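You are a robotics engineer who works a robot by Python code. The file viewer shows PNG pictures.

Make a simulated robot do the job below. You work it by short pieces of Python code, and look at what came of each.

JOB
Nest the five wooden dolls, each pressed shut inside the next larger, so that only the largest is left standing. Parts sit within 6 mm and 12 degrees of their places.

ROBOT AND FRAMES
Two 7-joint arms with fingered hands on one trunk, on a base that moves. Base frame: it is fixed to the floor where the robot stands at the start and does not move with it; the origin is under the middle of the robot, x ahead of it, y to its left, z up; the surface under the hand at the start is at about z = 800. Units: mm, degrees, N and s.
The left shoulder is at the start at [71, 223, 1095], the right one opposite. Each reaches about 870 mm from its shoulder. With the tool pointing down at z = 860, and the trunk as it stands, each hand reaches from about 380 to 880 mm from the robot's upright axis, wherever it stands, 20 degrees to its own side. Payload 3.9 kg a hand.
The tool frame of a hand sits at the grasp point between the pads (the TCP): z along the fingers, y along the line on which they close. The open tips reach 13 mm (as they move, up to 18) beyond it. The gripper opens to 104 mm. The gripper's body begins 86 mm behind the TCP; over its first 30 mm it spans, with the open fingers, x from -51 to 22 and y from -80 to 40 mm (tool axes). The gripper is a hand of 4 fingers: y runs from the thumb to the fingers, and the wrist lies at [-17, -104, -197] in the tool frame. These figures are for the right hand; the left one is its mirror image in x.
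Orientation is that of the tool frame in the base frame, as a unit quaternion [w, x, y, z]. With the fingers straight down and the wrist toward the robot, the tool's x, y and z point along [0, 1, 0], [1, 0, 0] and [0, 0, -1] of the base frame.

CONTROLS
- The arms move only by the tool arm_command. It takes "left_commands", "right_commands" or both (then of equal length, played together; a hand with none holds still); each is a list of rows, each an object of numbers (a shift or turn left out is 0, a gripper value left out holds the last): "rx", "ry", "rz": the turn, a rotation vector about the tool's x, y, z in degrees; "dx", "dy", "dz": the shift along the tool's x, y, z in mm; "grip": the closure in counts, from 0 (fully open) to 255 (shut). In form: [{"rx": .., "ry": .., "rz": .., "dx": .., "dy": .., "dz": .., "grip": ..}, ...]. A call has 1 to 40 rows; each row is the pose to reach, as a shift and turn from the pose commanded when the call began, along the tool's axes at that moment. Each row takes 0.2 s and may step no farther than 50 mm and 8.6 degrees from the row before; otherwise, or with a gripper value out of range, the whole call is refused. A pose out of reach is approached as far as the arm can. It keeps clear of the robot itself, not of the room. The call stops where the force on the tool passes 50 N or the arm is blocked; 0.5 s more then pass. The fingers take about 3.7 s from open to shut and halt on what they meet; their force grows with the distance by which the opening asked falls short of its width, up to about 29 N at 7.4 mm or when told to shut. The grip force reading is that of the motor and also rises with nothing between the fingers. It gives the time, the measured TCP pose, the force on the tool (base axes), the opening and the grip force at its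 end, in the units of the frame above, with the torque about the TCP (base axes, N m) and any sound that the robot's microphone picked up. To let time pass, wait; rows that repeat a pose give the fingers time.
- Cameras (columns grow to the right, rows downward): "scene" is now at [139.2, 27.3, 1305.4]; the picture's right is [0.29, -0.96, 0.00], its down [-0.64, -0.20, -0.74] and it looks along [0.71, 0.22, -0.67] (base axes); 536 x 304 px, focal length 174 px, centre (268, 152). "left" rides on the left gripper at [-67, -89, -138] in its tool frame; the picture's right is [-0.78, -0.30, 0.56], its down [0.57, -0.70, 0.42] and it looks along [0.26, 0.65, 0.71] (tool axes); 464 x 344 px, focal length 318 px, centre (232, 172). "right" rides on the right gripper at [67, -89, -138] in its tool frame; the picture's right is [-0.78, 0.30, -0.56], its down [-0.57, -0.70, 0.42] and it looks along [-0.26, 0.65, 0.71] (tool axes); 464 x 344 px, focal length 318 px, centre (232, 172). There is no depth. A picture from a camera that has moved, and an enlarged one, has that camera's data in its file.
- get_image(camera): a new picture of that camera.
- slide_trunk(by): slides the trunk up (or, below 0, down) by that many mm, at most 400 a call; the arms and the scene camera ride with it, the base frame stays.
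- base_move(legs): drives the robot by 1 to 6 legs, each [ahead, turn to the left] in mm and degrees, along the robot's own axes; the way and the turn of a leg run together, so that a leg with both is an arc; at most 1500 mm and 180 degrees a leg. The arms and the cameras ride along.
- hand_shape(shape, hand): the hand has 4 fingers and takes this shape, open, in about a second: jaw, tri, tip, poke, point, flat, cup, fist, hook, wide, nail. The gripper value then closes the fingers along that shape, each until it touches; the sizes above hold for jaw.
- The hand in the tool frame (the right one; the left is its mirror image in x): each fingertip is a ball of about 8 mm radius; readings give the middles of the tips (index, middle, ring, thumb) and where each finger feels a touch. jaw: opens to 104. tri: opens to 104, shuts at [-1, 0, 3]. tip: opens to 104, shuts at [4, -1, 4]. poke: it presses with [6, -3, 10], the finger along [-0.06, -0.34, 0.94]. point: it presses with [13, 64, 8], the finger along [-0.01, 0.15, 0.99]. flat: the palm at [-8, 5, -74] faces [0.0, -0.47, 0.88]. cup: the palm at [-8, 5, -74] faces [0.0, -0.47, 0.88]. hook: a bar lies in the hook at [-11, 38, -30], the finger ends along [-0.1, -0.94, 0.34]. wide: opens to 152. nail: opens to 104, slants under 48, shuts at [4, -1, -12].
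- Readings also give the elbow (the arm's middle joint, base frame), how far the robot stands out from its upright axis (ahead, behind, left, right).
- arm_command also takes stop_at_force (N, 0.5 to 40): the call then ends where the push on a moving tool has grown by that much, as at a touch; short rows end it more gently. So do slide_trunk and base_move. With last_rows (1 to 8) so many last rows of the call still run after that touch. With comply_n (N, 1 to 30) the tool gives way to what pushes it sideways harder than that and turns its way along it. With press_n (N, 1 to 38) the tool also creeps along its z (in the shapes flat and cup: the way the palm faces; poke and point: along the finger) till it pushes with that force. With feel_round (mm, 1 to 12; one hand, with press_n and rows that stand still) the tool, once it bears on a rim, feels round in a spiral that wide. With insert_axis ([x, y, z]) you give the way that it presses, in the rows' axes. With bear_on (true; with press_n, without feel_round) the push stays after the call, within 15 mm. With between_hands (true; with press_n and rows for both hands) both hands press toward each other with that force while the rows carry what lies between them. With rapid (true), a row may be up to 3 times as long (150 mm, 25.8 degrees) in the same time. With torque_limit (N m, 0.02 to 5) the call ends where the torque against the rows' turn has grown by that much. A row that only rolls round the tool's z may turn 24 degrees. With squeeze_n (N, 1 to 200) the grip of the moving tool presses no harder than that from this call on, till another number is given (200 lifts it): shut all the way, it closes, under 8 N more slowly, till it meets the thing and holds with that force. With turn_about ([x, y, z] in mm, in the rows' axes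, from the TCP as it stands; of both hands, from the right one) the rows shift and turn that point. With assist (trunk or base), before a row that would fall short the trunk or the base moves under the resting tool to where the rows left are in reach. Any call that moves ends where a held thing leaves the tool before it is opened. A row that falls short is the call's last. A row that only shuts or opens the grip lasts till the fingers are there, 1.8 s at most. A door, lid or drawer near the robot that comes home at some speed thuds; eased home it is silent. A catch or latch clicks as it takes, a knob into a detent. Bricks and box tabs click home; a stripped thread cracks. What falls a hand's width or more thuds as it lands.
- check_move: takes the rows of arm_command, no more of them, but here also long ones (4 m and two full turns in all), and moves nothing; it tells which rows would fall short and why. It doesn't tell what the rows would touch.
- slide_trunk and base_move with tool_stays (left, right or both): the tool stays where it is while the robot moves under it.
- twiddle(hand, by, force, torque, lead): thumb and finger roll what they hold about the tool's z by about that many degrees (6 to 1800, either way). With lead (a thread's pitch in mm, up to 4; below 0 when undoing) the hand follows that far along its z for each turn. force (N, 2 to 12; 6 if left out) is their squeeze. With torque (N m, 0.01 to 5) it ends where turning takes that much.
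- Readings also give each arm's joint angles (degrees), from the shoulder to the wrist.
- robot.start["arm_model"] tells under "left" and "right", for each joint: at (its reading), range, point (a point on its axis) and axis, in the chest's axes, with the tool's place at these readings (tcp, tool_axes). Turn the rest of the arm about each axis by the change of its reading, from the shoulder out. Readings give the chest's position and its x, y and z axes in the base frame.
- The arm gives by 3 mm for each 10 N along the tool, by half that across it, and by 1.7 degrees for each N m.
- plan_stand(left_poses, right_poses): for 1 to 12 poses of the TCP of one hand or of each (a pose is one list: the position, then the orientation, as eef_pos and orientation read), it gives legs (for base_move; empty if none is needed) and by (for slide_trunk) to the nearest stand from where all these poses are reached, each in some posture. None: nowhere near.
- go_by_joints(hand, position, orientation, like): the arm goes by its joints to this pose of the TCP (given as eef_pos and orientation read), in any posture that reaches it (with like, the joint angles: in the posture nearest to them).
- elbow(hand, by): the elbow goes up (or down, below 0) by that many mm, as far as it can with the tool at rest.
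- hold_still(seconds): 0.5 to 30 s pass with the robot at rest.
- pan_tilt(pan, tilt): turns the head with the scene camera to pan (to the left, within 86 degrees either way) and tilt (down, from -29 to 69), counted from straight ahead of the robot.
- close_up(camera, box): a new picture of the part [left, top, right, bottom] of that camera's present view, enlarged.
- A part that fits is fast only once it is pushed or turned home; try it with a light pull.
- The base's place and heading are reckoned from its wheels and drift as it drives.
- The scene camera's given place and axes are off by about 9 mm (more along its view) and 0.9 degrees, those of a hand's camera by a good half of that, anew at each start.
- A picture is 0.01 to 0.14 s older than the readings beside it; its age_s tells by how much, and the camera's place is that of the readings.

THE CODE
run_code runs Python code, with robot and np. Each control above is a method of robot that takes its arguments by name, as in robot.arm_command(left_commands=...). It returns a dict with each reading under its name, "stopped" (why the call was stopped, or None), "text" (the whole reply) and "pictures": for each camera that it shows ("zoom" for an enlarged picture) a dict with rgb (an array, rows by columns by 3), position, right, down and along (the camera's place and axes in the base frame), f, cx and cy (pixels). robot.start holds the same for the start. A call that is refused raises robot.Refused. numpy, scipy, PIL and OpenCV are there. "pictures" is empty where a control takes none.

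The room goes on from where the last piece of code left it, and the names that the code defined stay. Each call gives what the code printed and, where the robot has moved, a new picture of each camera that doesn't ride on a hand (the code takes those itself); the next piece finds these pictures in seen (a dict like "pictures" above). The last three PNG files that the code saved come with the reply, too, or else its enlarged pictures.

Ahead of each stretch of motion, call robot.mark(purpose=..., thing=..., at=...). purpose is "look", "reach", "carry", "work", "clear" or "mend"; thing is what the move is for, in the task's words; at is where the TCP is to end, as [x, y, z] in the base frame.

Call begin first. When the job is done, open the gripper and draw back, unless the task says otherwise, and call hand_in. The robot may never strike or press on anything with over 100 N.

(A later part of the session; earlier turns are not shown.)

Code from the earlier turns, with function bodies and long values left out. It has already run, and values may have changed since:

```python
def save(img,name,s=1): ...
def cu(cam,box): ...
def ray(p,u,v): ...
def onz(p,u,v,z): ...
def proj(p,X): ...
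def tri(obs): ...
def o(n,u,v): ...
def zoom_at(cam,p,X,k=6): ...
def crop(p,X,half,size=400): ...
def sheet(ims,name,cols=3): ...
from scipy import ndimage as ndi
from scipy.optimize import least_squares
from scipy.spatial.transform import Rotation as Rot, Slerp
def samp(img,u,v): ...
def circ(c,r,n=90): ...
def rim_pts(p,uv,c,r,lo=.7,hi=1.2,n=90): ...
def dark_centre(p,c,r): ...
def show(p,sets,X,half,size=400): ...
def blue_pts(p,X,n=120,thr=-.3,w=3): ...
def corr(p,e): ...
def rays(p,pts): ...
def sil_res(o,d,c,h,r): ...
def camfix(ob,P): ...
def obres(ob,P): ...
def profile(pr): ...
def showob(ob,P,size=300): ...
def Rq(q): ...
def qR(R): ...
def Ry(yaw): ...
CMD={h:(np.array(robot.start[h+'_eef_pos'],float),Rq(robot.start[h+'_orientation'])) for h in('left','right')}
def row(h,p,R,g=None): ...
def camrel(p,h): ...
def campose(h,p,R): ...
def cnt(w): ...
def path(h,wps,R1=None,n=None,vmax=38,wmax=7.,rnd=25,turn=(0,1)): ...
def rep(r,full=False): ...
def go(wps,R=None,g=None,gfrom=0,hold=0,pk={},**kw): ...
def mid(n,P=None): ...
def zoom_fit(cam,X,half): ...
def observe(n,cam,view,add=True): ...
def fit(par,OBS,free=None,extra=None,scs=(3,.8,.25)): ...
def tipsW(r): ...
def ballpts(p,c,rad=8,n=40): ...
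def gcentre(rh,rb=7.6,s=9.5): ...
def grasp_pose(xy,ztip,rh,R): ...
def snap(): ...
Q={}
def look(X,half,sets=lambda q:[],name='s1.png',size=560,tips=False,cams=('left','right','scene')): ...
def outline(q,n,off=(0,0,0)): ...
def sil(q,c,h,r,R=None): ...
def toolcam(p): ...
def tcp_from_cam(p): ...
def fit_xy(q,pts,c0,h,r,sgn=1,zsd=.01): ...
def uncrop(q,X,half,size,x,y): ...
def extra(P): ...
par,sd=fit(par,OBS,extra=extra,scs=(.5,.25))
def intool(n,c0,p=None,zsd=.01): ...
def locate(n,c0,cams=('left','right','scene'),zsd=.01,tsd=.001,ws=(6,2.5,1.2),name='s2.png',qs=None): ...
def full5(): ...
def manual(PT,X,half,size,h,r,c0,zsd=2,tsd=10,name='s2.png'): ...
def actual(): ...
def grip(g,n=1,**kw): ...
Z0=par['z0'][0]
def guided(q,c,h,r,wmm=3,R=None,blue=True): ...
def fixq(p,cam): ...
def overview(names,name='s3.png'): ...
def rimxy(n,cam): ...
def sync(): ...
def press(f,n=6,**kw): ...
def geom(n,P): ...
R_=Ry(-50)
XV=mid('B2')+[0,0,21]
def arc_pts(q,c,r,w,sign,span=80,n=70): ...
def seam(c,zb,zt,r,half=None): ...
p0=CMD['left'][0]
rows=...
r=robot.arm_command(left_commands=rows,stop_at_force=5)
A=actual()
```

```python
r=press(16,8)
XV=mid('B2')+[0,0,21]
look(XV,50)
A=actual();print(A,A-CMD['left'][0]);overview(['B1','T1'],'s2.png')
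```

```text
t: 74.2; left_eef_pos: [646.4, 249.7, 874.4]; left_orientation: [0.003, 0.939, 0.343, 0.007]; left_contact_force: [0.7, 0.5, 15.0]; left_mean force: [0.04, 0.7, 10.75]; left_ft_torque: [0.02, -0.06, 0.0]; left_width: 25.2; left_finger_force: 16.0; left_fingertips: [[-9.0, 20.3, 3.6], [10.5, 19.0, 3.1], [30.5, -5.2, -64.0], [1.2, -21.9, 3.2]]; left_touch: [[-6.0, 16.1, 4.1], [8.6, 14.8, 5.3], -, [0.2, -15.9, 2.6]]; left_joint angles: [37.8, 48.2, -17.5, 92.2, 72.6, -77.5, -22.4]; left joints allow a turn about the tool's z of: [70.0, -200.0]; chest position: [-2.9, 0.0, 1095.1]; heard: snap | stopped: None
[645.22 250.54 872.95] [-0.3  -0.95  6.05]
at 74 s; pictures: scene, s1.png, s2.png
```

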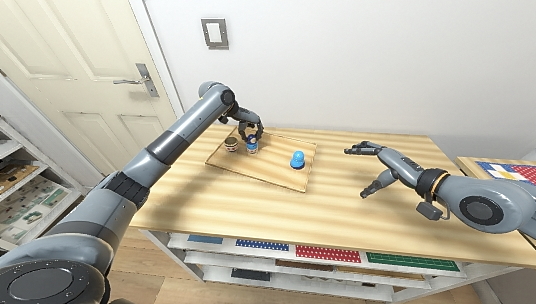

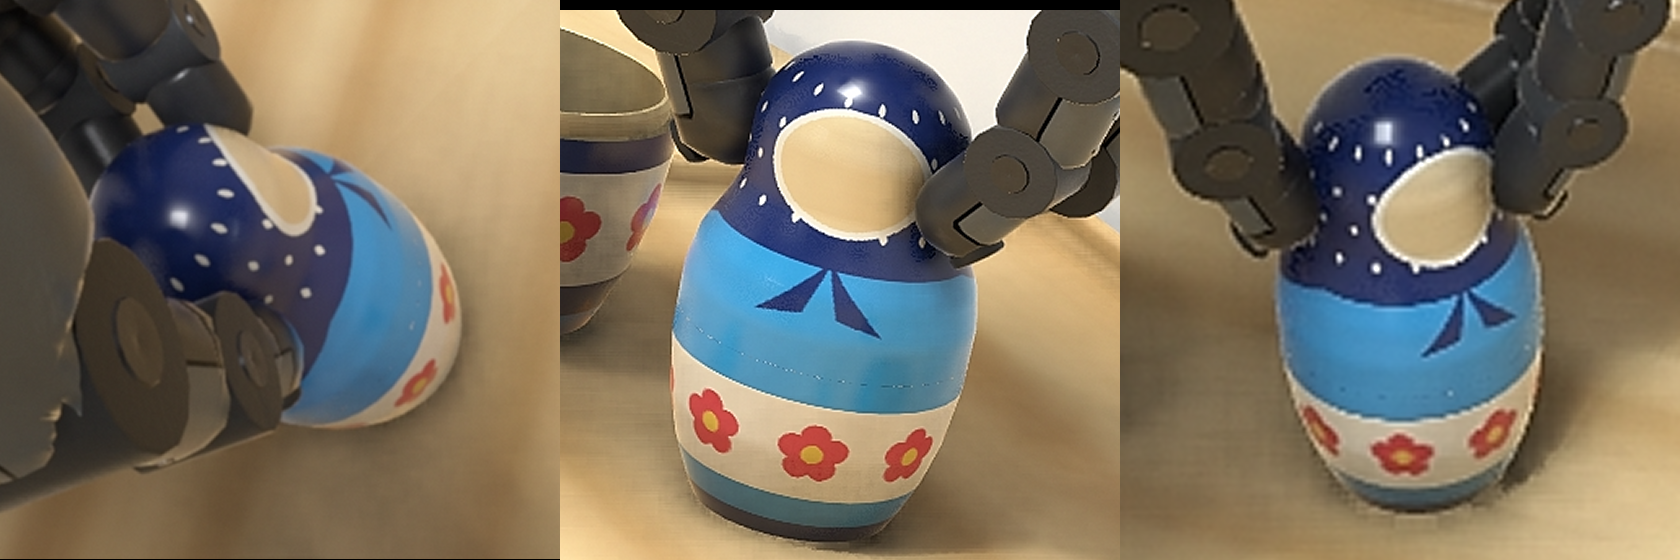

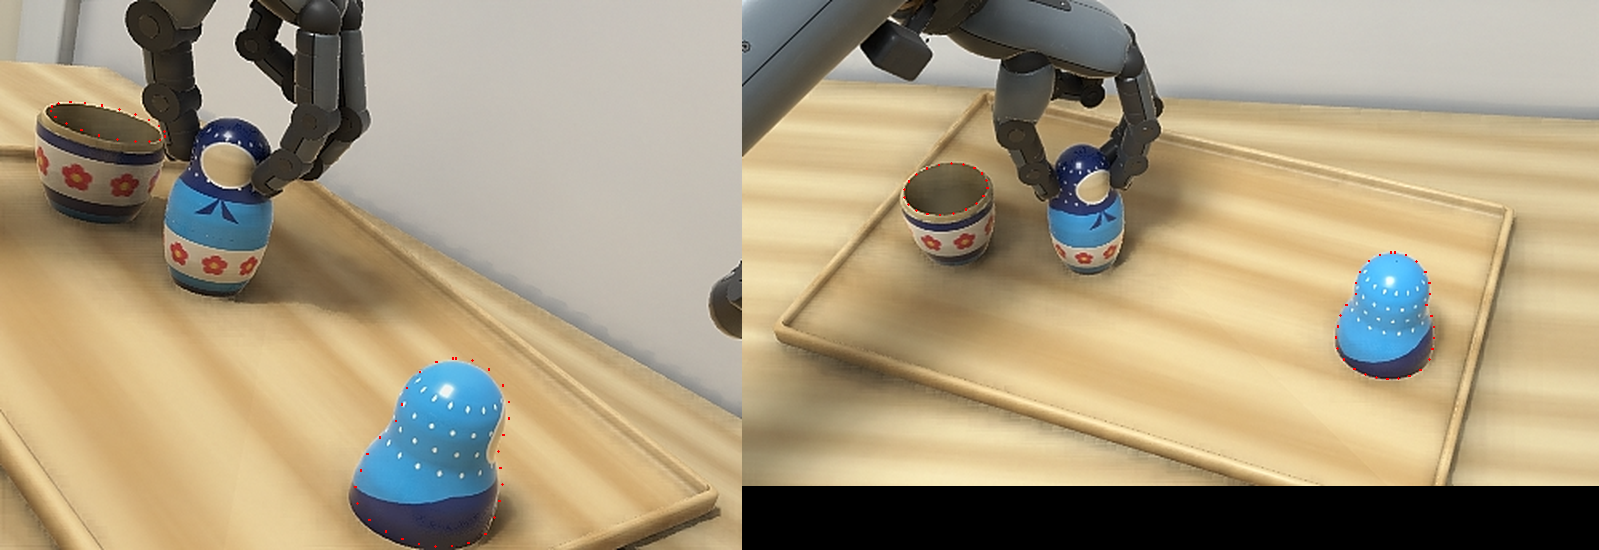

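```python
CMD['left']=(CMD['left'][0]-[0,0,5],CMD['left'][1]);print(par['B1'])
R_=Ry(-42)
tgt=np.array([par['B1'][0],par['B1'][1],857])-R_.apply([.2,-.8,69.5])
robot.mark(purpose='carry',thing='second largest doll',at=(tgt-[0,0,47]).tolist())
p0=CMD['left'][0]
r=go([[p0[0],p0[1],944],[tgt[0],tgt[1],944],tgt],R_,pk=dict(vmax=24,turn=(.35,.9),rnd=16))
XV=mid('B1')+[0,0,50]
look(XV,70,lambda q:[outline(q,'B1')])
A=actual();print(A,A-CMD['left'][0])
for cam in('left','right','scene'): print(cam,rimxy('B1',cam))
```

```text
[632.41 339.01  48.9   25.72]
t: 76.6; left_eef_pos: [632.9, 337.8, 929.8]; left_orientation: [0.001, 0.914, 0.405, 0.0]; left_contact_force: [-0.2, -0.3, 0.0]; left_ft_torque: [0.0, 0.02, 0.02]; left_width: 24.9; left_finger_force: 16.0; left_fingertips: [[-9.0, 20.3, 3.6], [10.9, 19.3, 4.7], [30.5, -5.2, -64.0], [-0.2, -22.7, 3.3]]; left_touch: [[-5.8, 15.6, 3.9], [9.0, 13.6, 4.1], -, [-0.9, -15.7, 3.0]]; left_joint angles: [36.4, 56.1, -8.5, 91.6, 77.2, -83.3, -20.8]; left joints allow a turn about the tool's z of: [70.0, -200.0]; chest position: [0.3, -0.1, 1094.2] | stopped: None
[633.04 338.97 929.35] [0.16 0.64 2.85]
left (array([632.6 , 339.05, 805.26]), np.float64(0.1889981140118332))
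right (array([632.46, 338.73, 805.26]), np.float64(0.10440572151042712))
scene (array([632.94, 339.44, 805.26]), np.float64(0.3059343010671671))
at 77 s; pictures: scene, s1.png
```

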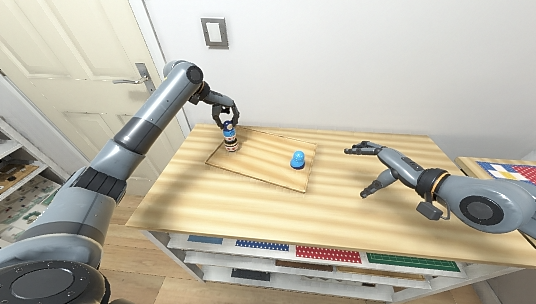

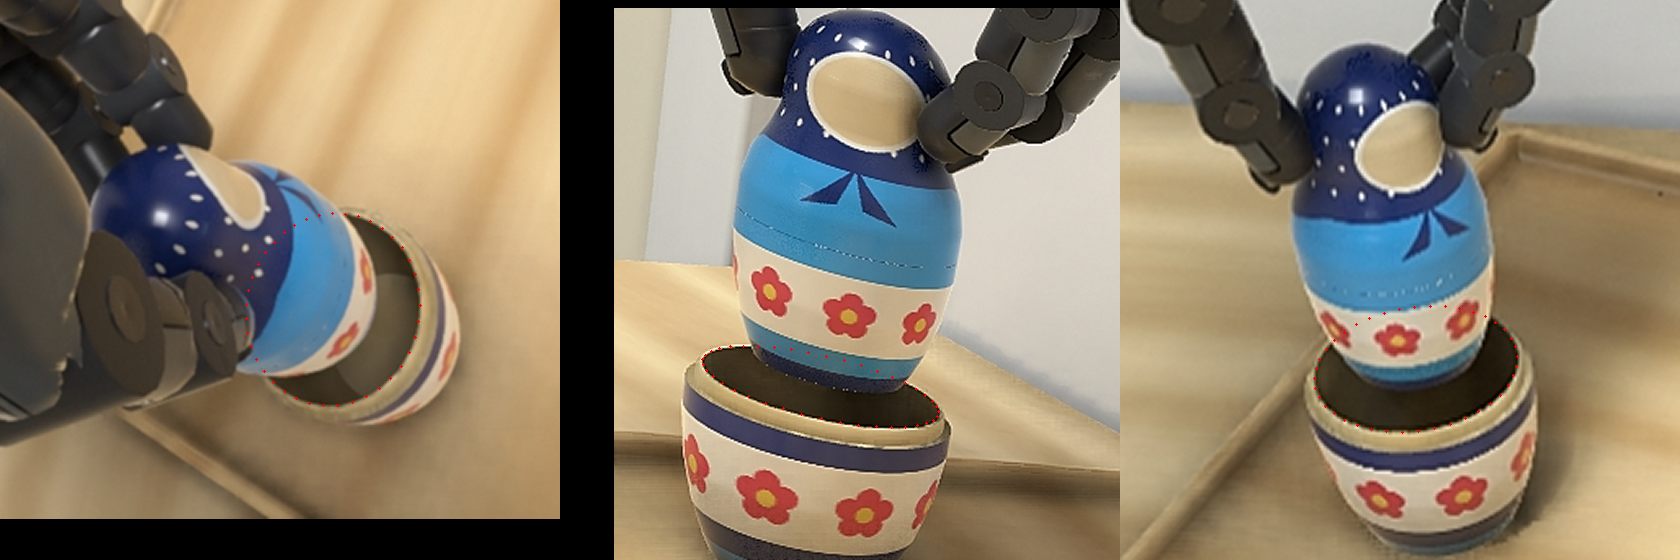

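```python
_,hF,rF=geom('F2',par)
x=manual(dict(left=[(92,205),(108,170),(135,151),(170,143),(250,160),(300,178),(345,217),(372,262),(377,295),(362,338),(330,365),(285,376),(250,374)],
right=[(865,10),(830,18),(800,42),(905,19),(937,50),(760,137),(742,172),(734,220),(735,290),(745,335),(757,360),(790,381),(840,391),(890,390),(918,370),(940,320),(957,262),(961,215)],
scene=[(1365,44),(1322,58),(1410,57),(1292,225),(1300,280),(1320,335),(1350,372),(1405,390),(1455,378),(1485,335),(1495,275),(1488,205)]),XV,70,560,hF,rF,[633,339,860])
```

```text
[631.74 338.62 858.97   1.73   0.36] [-0.51  0.17  0.04 -0.67 -0.12 -0.37 -0.19  0.16  0.67  0.19  0.28 -0.44 -0.95  0.18  0.67  0.84  1.54 -0.13  0.19  3.5   1.64 -0.06  1.37  0.59  0.95  0.37
 -0.26  3.01  0.27 -1.94  5.2   1.45  1.58  0.65  0.01  0.8  -0.2   0.7   1.22  2.11  0.74 -0.88 -0.39  0.73  1.02  1.24]
at 77 s; pictures: s2.png
```

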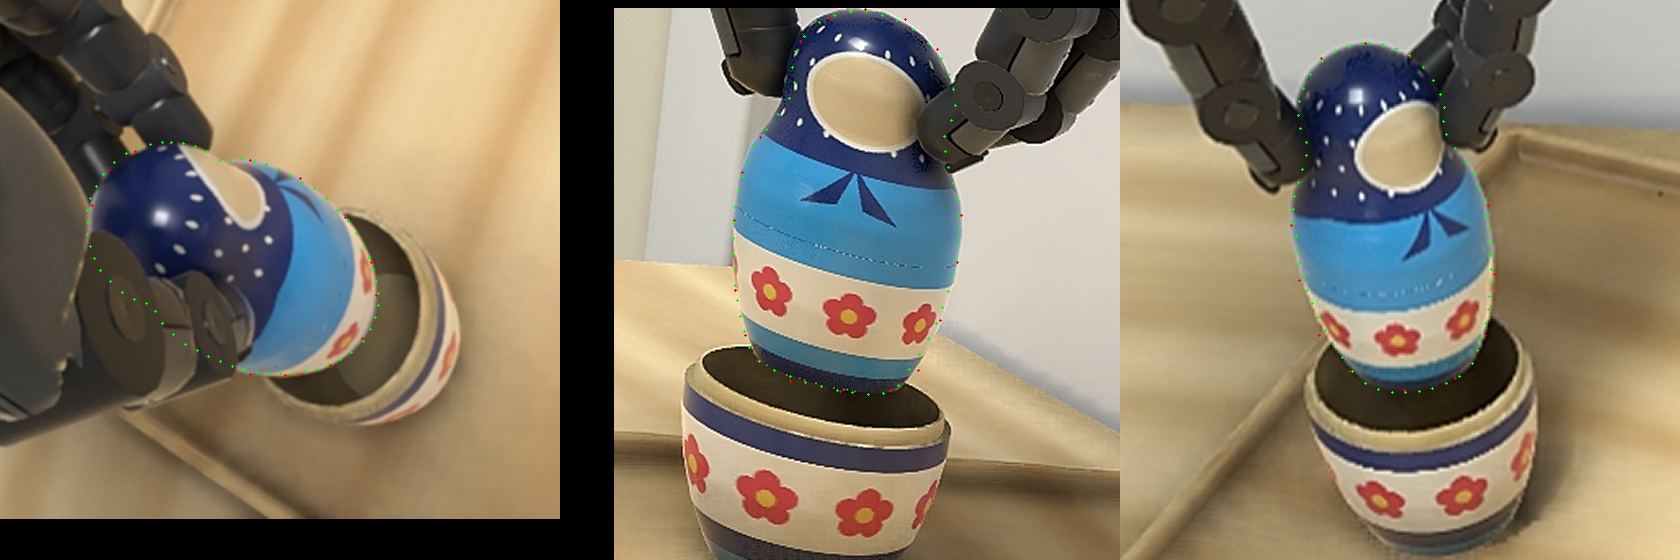

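```python
sync();p0=CMD['left'][0];dA=x[:3]-p0
r=go([p0+[0,0,-49.6]],stop_at_force=2.5,pk=dict(vmax=5))
XV=mid('B1')+[0,0,22]
look(XV,56,lambda q:[outline(q,'B1'),sil(q,np.array([632.5,339,809.3]),hF,rF)])
A=actual();print(A,A-CMD['left'][0],A+dA);overview(['T1'],'s2.png')
```

```text
t: 79.8; left_eef_pos: [634.1, 338.6, 879.9]; left_orientation: [0.001, 0.914, 0.405, 0.0]; left_contact_force: [0.2, 0.2, -0.4]; left_ft_torque: [0.0, 0.03, 0.01]; left_width: 25.0; left_finger_force: 16.1; left_fingertips: [[-9.0, 20.3, 3.6], [10.9, 19.3, 4.7], [30.5, -5.2, -64.0], [-0.2, -22.7, 3.3]]; left_touch: [[-5.8, 16.2, 4.2], [9.2, 14.1, 3.8], -, [-0.2, -15.7, 2.9]]; left_joint angles: [32.4, 54.0, -10.0, 90.9, 74.9, -78.7, -23.3]; left joints allow a turn about the tool's z of: [70.0, -200.0]; chest position: [0.2, -0.2, 1094.3] | stopped: None
[634.19 339.42 879.35] [ 1.15  0.45 -0.4 ] [632.89 339.07 808.97]
at 80 s; pictures: scene, s1.png, s2.png
```

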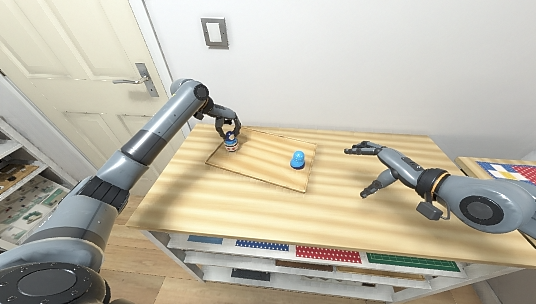

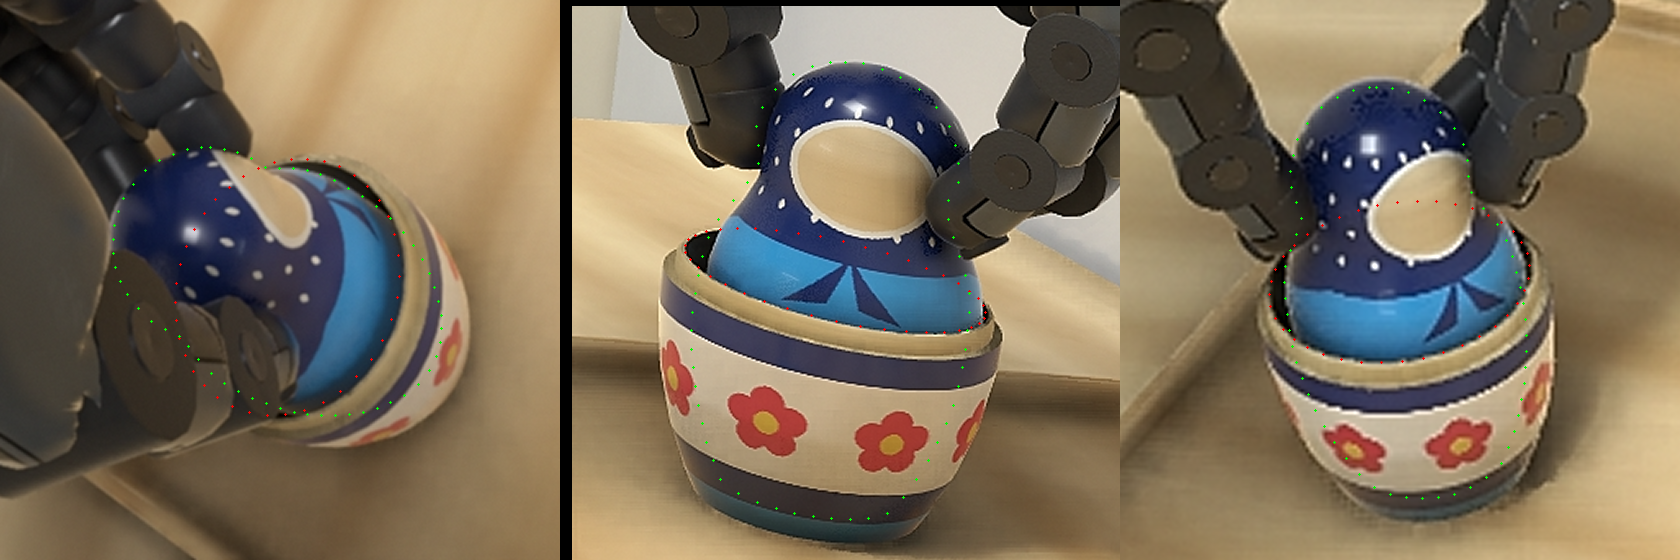

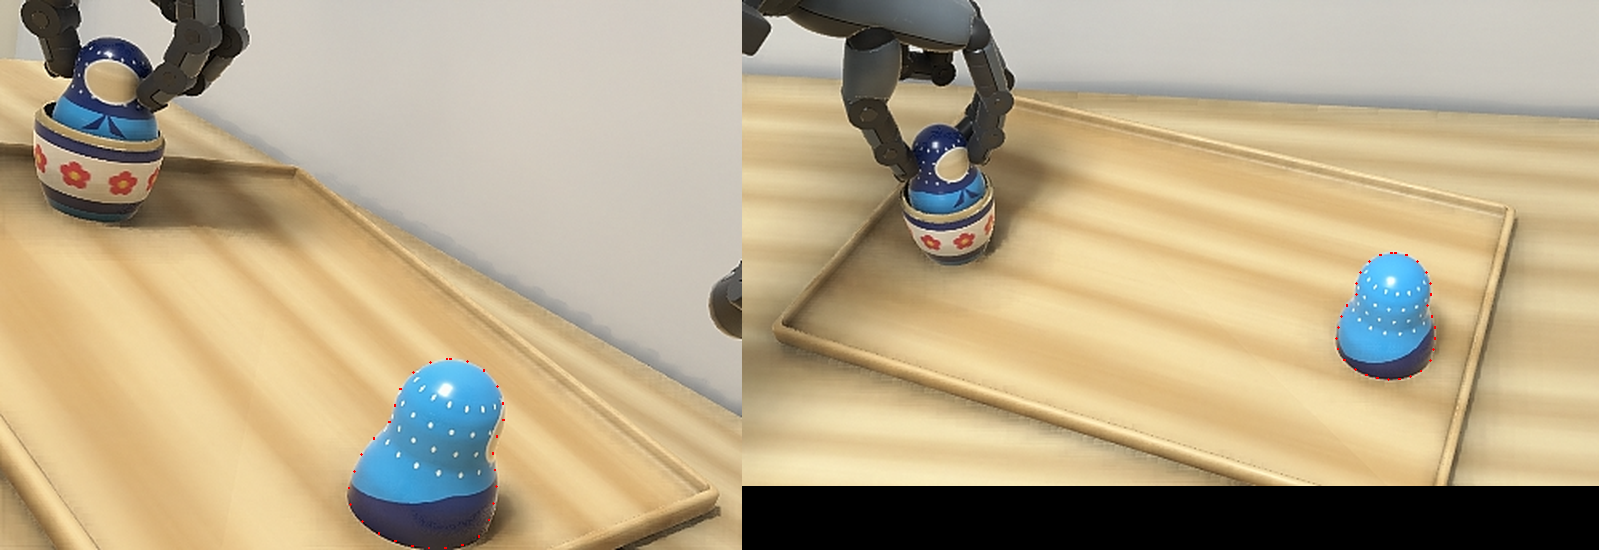

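```python
sync()
robot.mark(purpose='clear',thing='second largest doll',at=(CMD['left'][0]+[0,0,40]).tolist())
r=grip(cnt(42))
look(XV,56,lambda q:[outline(q,'B1'),sil(q,np.array([632.5,339,809.3]),hF,rF)],name='s3.png')
R_=Ry(-45);G=grasp_pose(par['T1'],Z0+41,21.2,R_)+[0,0,.6];print(G)
robot.mark(purpose='reach',thing='top of the largest doll',at=G.tolist())
p0=CMD['left'][0]
r=go([[p0[0],p0[1],930],[G[0],G[1],912],G+[0,0,22]],R_,g=cnt(58),gfrom=1,pk=dict(vmax=34,rnd=18))
XV=mid('T1')+[0,0,12]
look(XV,58,lambda q:[outline(q,'T1')],tips=True)
A=actual();print(A,A-CMD['left'][0]);o_=intool('T1',[1,1,A[2]-Z0]);print(o_[:3]);overview(['B1','T1'],'s2.png')
```

```text
t: 81.5; left_eef_pos: [634.1, 338.7, 879.7]; left_orientation: [0.001, 0.914, 0.405, 0.0]; left_contact_force: [0.8, 0.5, 0.2]; left_mean force: [-0.1, 0.08, 0.21]; left_ft_torque: [0.02, 0.01, -0.01]; left_width: 41.3; left_finger_force: 0.0; left_fingertips: [[-9.2, 28.9, 4.4], [11.4, 28.4, 3.8], [29.4, -6.9, -53.8], [0.4, -30.5, 3.1]]; left_joint angles: [32.4, 54.0, -10.0, 90.9, 74.9, -78.7, -23.3]; left joints allow a turn about the tool's z of: [70.0, -200.0]; chest position: [0.3, -0.2, 1094.2] | stopped: None
[626.34  56.78 849.86]
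t: 84.6; left_eef_pos: [625.9, 55.5, 871.4]; left_orientation: [0.001, 0.924, 0.382, -0.003]; left_contact_force: [0.0, -0.3, 0.1]; left_ft_torque: [0.01, 0.02, 0.0]; left_width: 55.3; left_finger_force: 0.0; left_fingertips: [[-10.6, 35.5, 3.2], [10.7, 36.2, 4.1], [29.4, -6.9, -53.8], [-0.4, -37.3, 3.3]]; left_joint angles: [45.0, 34.6, -34.3, 100.9, 53.4, -75.8, 7.1]; left joints allow a turn about the tool's z of: [100.0, -90.0]; chest position: [0.3, -0.5, 1094.2] | stopped: None
[625.45  55.87 871.55] [-0.89 -0.91 -0.31]
(array([ 2.52,  0.19, 66.29]), 0.2, 86)
at 85 s; pictures: scene, s3.png, s1.png, s2.png
```

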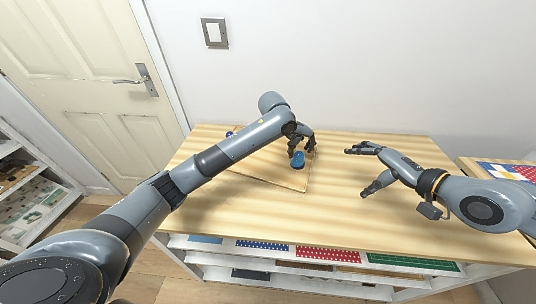

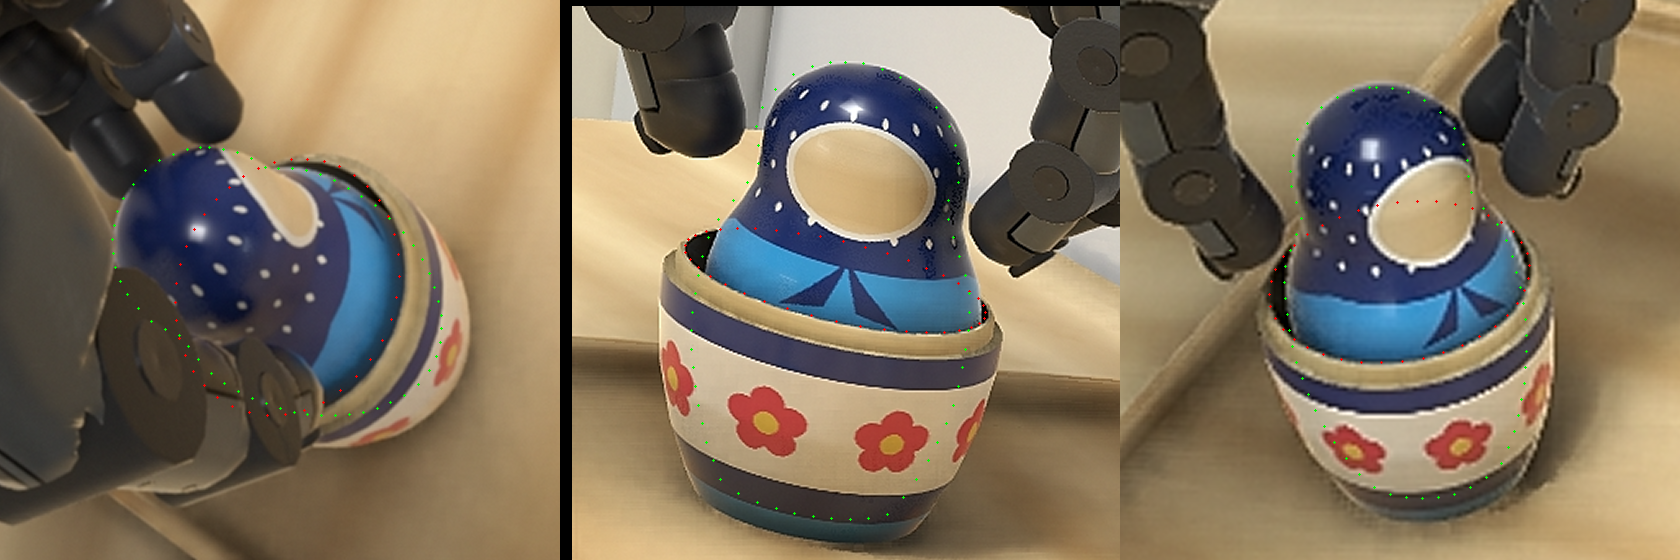

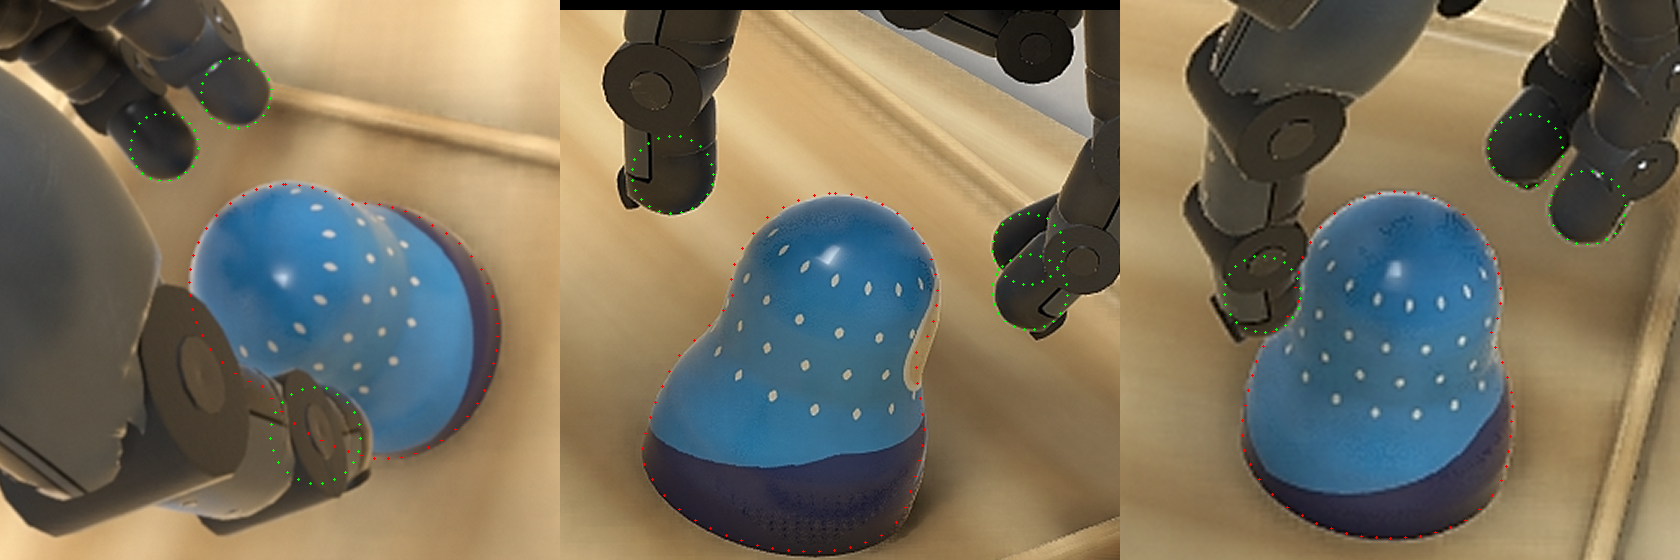

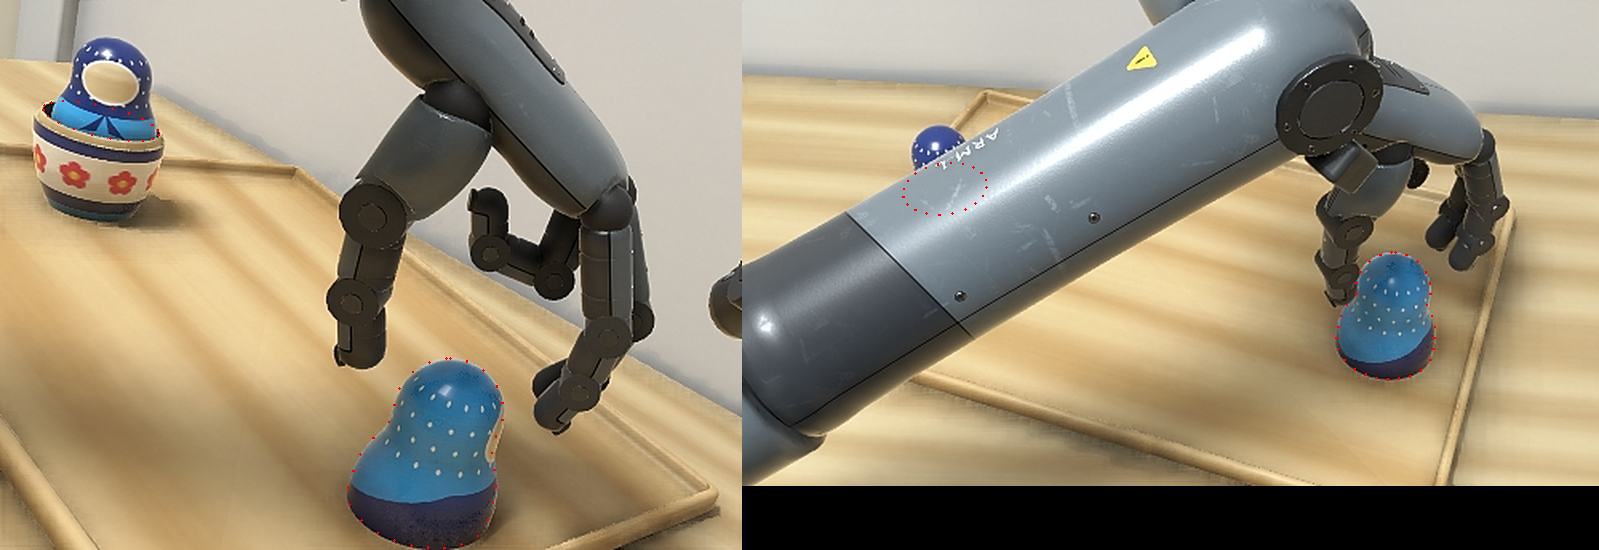

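```python
sync()
r=go([CMD['left'][0]+R_.apply([1.2,.3,21.6])],g=cnt(48),pk=dict(vmax=8))
r=grip(255,2,squeeze_n=10)
look(XV,58,lambda q:[outline(q,'T1')],tips=True)
A=actual();print(A,A-CMD['left'][0]);x=locate('T1',geom('T1',par)[0],zsd=.5,tsd=5,ws=(3,1.5,1));overview(['B1'],'s3.png')
```

```text
t: 85.7; left_eef_pos: [626.1, 55.9, 850.7]; left_orientation: [0.002, 0.924, 0.382, -0.003]; left_contact_force: [-0.5, 0.0, -0.2]; left_ft_torque: [0.01, -0.05, -0.01]; left_width: 47.9; left_finger_force: 0.1; left_fingertips: [[-9.6, 32.2, 4.2], [10.8, 31.4, 4.2], [29.4, -6.9, -53.8], [0.4, -32.0, 2.2]]; left_joint angles: [43.4, 34.1, -35.4, 99.8, 52.2, -73.5, 6.2]; left joints allow a turn about the tool's z of: [100.0, -90.0]; chest position: [0.3, -0.3, 1094.2] | stopped: None
t: 87.3; left_eef_pos: [626.1, 55.8, 851.2]; left_orientation: [0.002, 0.924, 0.382, -0.003]; left_contact_force: [0.1, -0.2, 1.3]; left_mean force: [0.09, 0.15, 0.14]; left_ft_torque: [-0.01, 0.0, -0.01]; left_width: 33.9; left_finger_force: 9.9; left_fingertips: [[-9.3, 23.9, 3.8], [10.4, 24.4, 4.4], [29.7, -7.4, -60.0], [0.3, -26.5, 2.8]]; left_touch: [[-7.9, 19.5, 5.3], [10.0, 19.3, 3.6], -, [0.9, -21.1, 2.4]]; left_joint angles: [43.4, 34.1, -35.3, 99.8, 52.2, -73.5, 6.2]; left joints allow a turn about the tool's z of: [100.0, -90.0]; chest position: [0.2, -0.3, 1094.2] | stopped: None
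[626.55  56.77 850.45] [0.04 0.26 0.5 ]
T1 base centre [627.49  57.78 804.5 ] lean x,y [ 0.23 -0.47] {'left': (61, 0.3), 'right': (93, 0.18), 'scene': (89, 0.29)}
at 87 s; pictures: scene, s1.png, s2.png, s3.png
```

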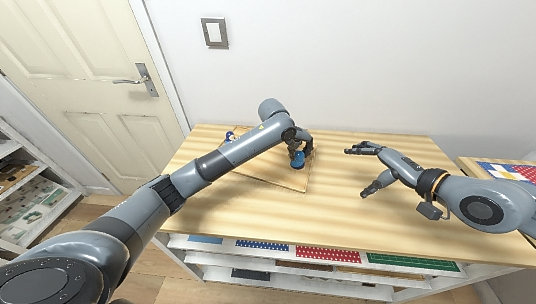

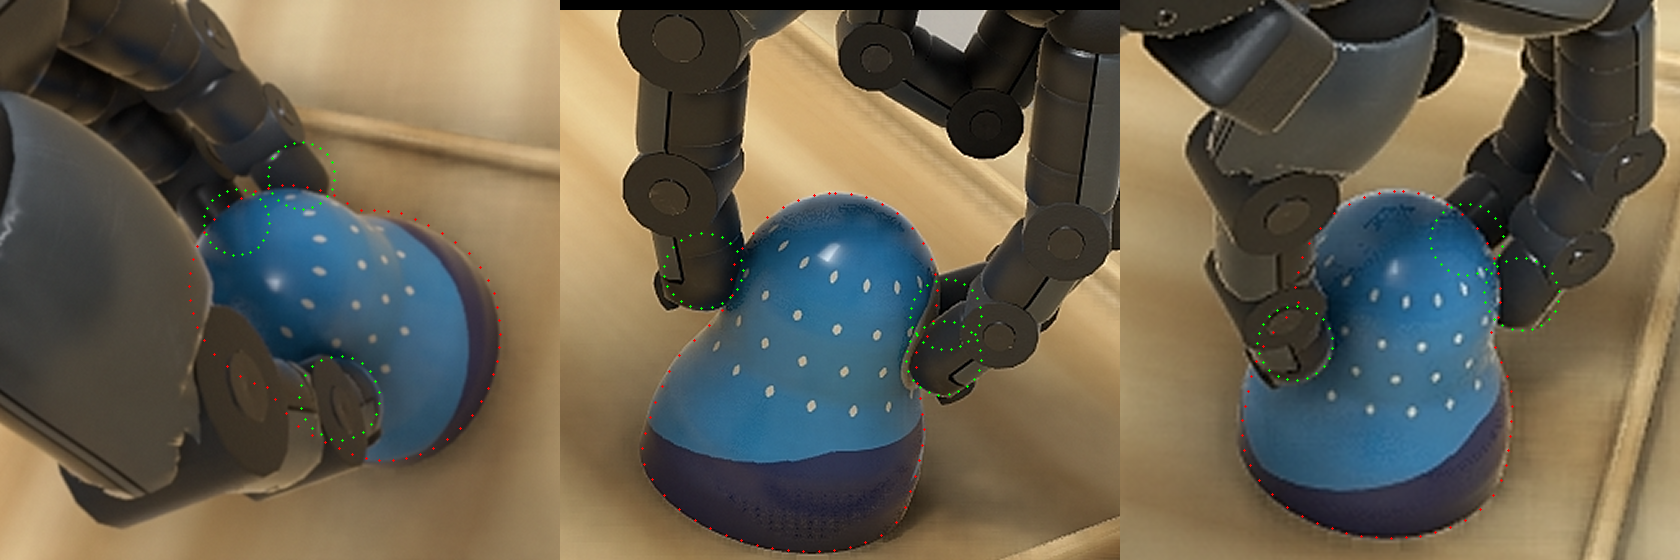

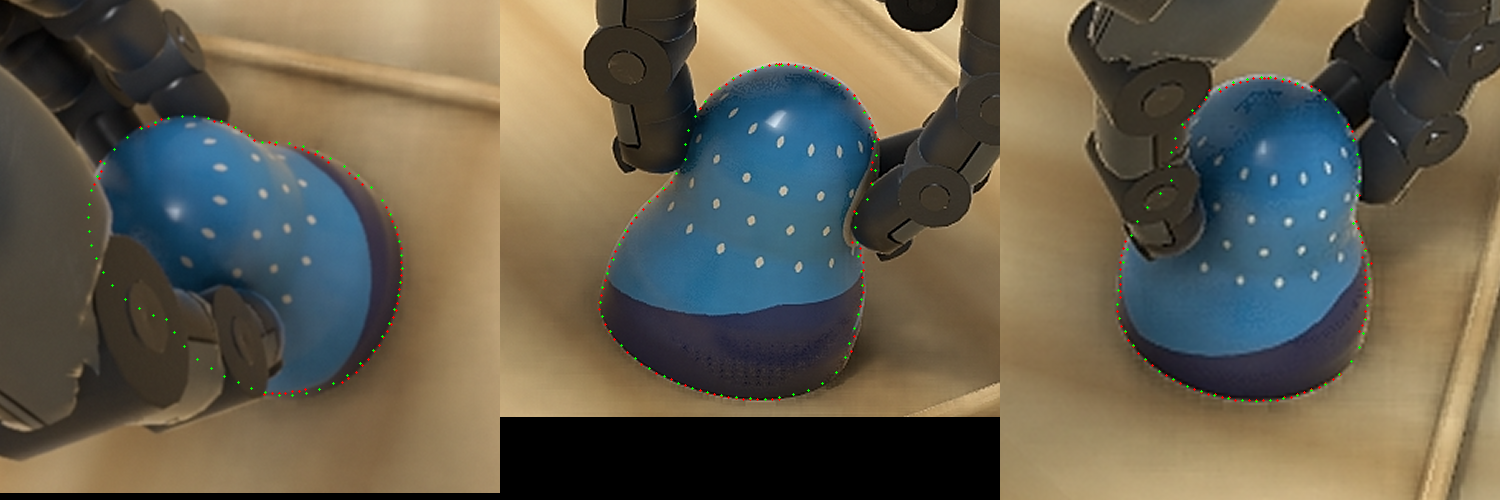

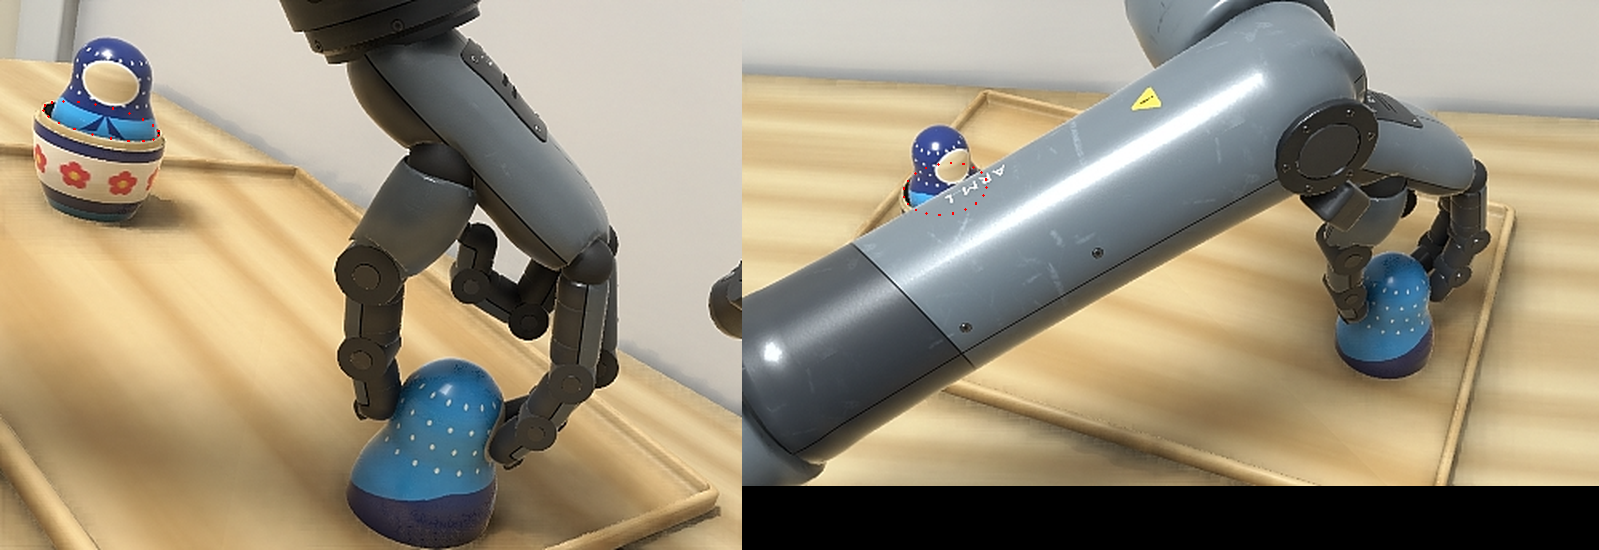

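```python
sync()
tgt=np.array([632.6,339,862])-R_.apply([1,-.4,45.5])
robot.mark(purpose='carry',thing='top of the largest doll',at=(tgt-[0,0,12]).tolist())
p0=CMD['left'][0]
r=go([[p0[0],p0[1],895],[tgt[0],240,964],[tgt[0],tgt[1],964],tgt],R_,squeeze_n=17,pk=dict(vmax=28,rnd=18))
XV=mid('B1')+[0,0,40]
look(XV,64,lambda q:[outline(q,'B1')])
A=actual();print(A,A-CMD['left'][0]);x=locate('T1',[632.6,339,A[2]-45.5],zsd=1,tsd=5,ws=(3,1.5,1))
```

```text
t: 91.1; left_eef_pos: [632.9, 338.8, 906.5]; left_orientation: [-0.002, 0.924, 0.383, -0.001]; left_contact_force: [0.2, 1.0, 0.4]; left_ft_torque: [0.01, -0.01, 0.01]; left_width: 32.9; left_finger_force: 16.7; left_fingertips: [[-9.3, 23.9, 3.8], [11.0, 24.3, 3.0], [29.7, -5.0, -63.9], [-0.8, -26.9, 3.1]]; left_touch: [[-8.2, 19.0, 3.7], [9.2, 19.5, 3.4], -, [-0.2, -21.1, 3.1]]; left_joint angles: [35.2, 54.4, -8.6, 90.3, 77.0, -83.0, -25.0]; left joints allow a turn about the tool's z of: [70.0, -200.0]; chest position: [0.4, -0.1, 1094.2] | stopped: None
[632.5  338.92 906.25] [ 0.33  0.91 -1.25]
T1 base centre [631.61 340.36 861.37] lean x,y [ 1.43 -0.18] {'left': (46, 0.18), 'right': (11, 0.51), 'scene': (54, 0.39)}
at 91 s; pictures: scene, s1.png, s2.png
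```

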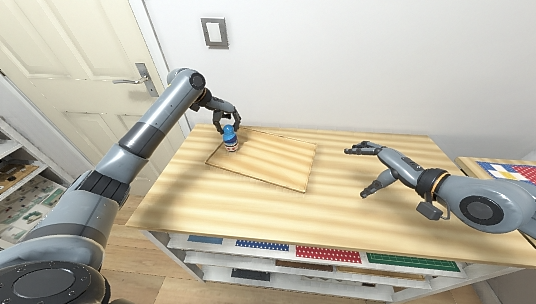

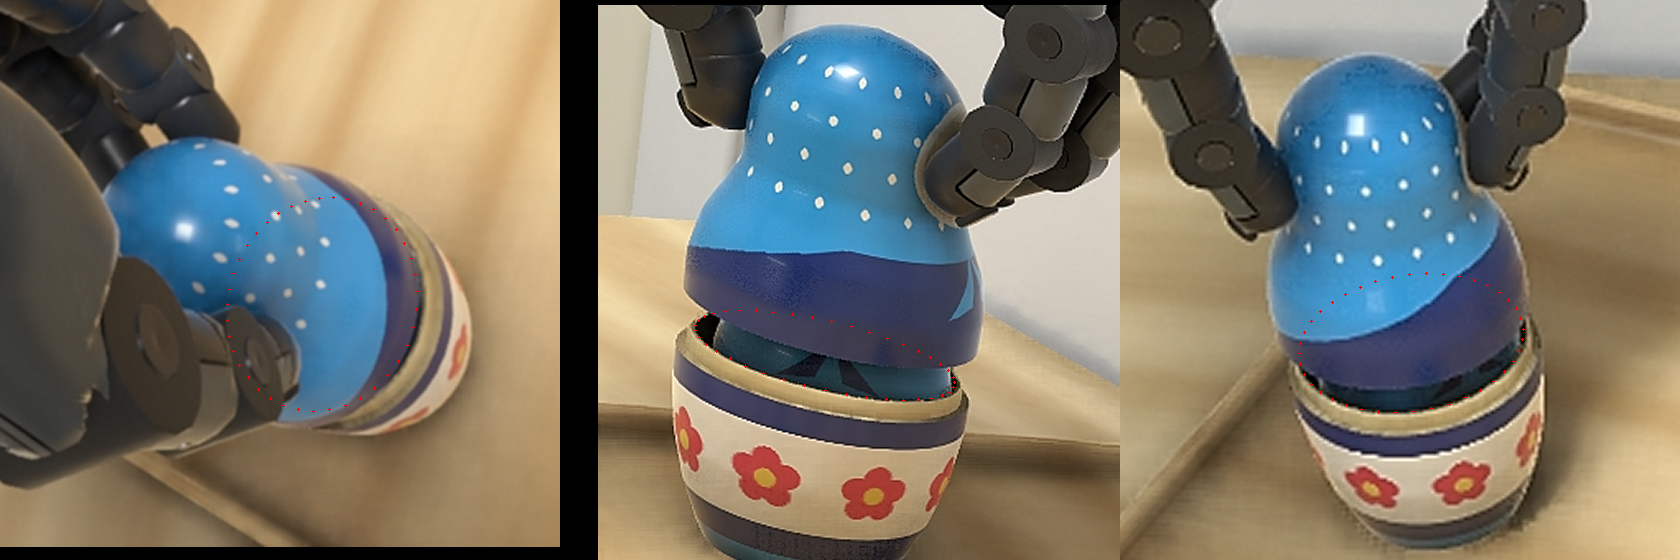

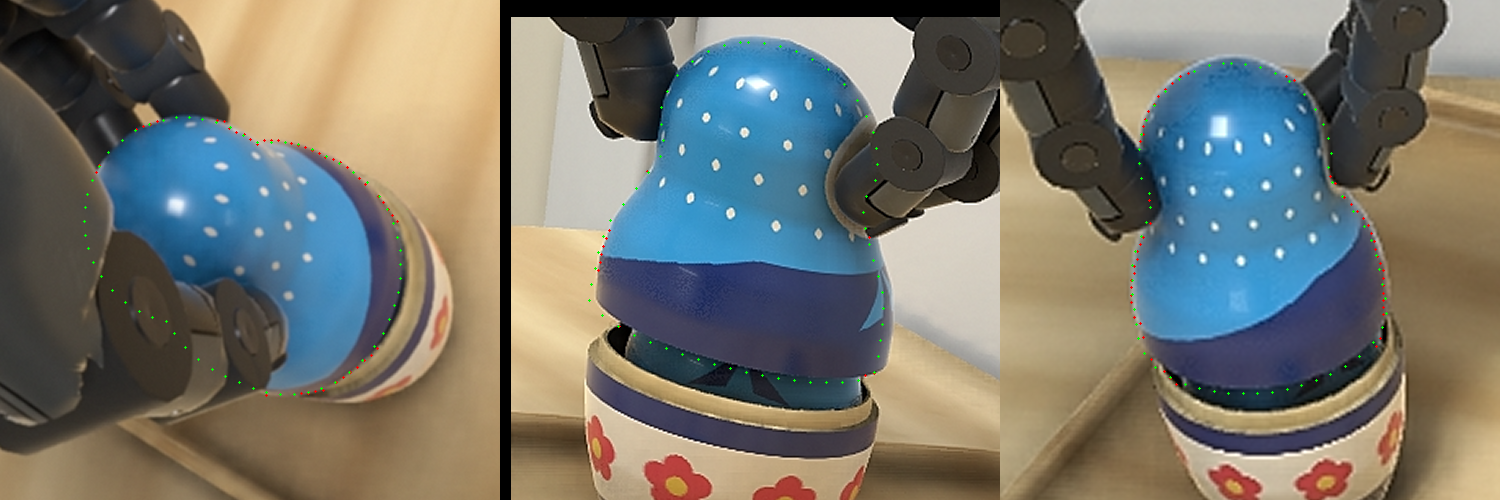

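```python
_g=guided
def guided(q,c,h,r,wmm=3,R=None,blue=False): return _g(q,c,h,r,wmm,R,blue)
x=locate('T1',[632.4,340,862.4],zsd=1.5,tsd=5,ws=(2,1.5,1))
for cam in('right','scene'): print(cam,rimxy('B1',cam))
```

```text
T1 base centre [632.99 340.38 862.68] lean x,y [-0.07 -0.27] {'left': (51, 0.36), 'right': (104, 0.12), 'scene': (106, 0.38)}
right (array([632.58, 338.75, 805.26]), np.float64(0.14611964182499412))
scene (array([619.56, 330.2 , 805.26]), np.float64(0.8420584261690306))
at 91 s; pictures: s2.png
```

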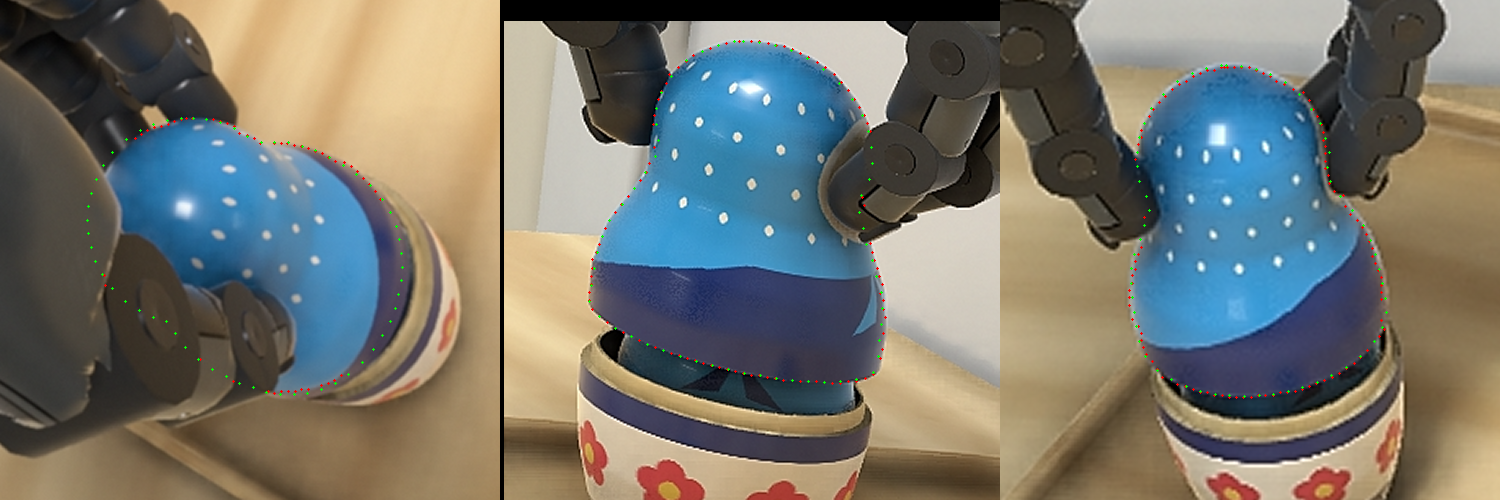

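```python
sync()
r=go([CMD['left'][0]+[-.7,-.7,-7.2]],pk=dict(vmax=4))
XV=mid('B1')+[0,0,36]
look(XV,62,lambda q:[outline(q,'B1')],name='s3.png')
A=actual();print(A,A-CMD['left'][0]);x=locate('T1',[632.6,339,A[2]-43.7],zsd=1.5,tsd=5,ws=(2,1.5,1))
x=seam([632.6,338.8],849.8,x[2],28.6)
```

```text
t: 92.0; left_eef_pos: [632.3, 337.6, 900.1]; left_orientation: [-0.002, 0.924, 0.383, -0.001]; left_contact_force: [0.2, -0.5, -0.1]; left_ft_torque: [0.03, -0.02, 0.0]; left_width: 32.8; left_finger_force: 16.5; left_fingertips: [[-9.3, 23.9, 3.8], [11.0, 24.3, 3.0], [29.7, -5.0, -63.9], [-0.8, -26.9, 3.1]]; left_touch: [[-7.8, 18.7, 4.4], [10.1, 18.7, 4.5], -, [1.0, -20.2, 2.9]]; left_joint angles: [34.6, 54.1, -8.9, 90.6, 76.6, -82.3, -25.1]; left joints allow a turn about the tool's z of: [70.0, -200.0]; chest position: [0.4, -0.2, 1094.2] | stopped: None
[632.1  336.72 900.15] [ 0.3 -1.5  1.1]
T1 base centre [631.97 337.54 855.9 ] lean x,y [-0.06 -1.06] {'left': (84, 0.17), 'right': (100, 0.28), 'scene': (94, 0.55)}
offset,gap [2.34 0.4  5.81] lean [-1.52 -1.07] views [-2.43 -1.66 -0.07 -0.56  0.2   0.08 -0.55  0.06 -0.03] 0.2924472532297352
at 92 s; pictures: scene, s3.png, s2.png, s1.png
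```

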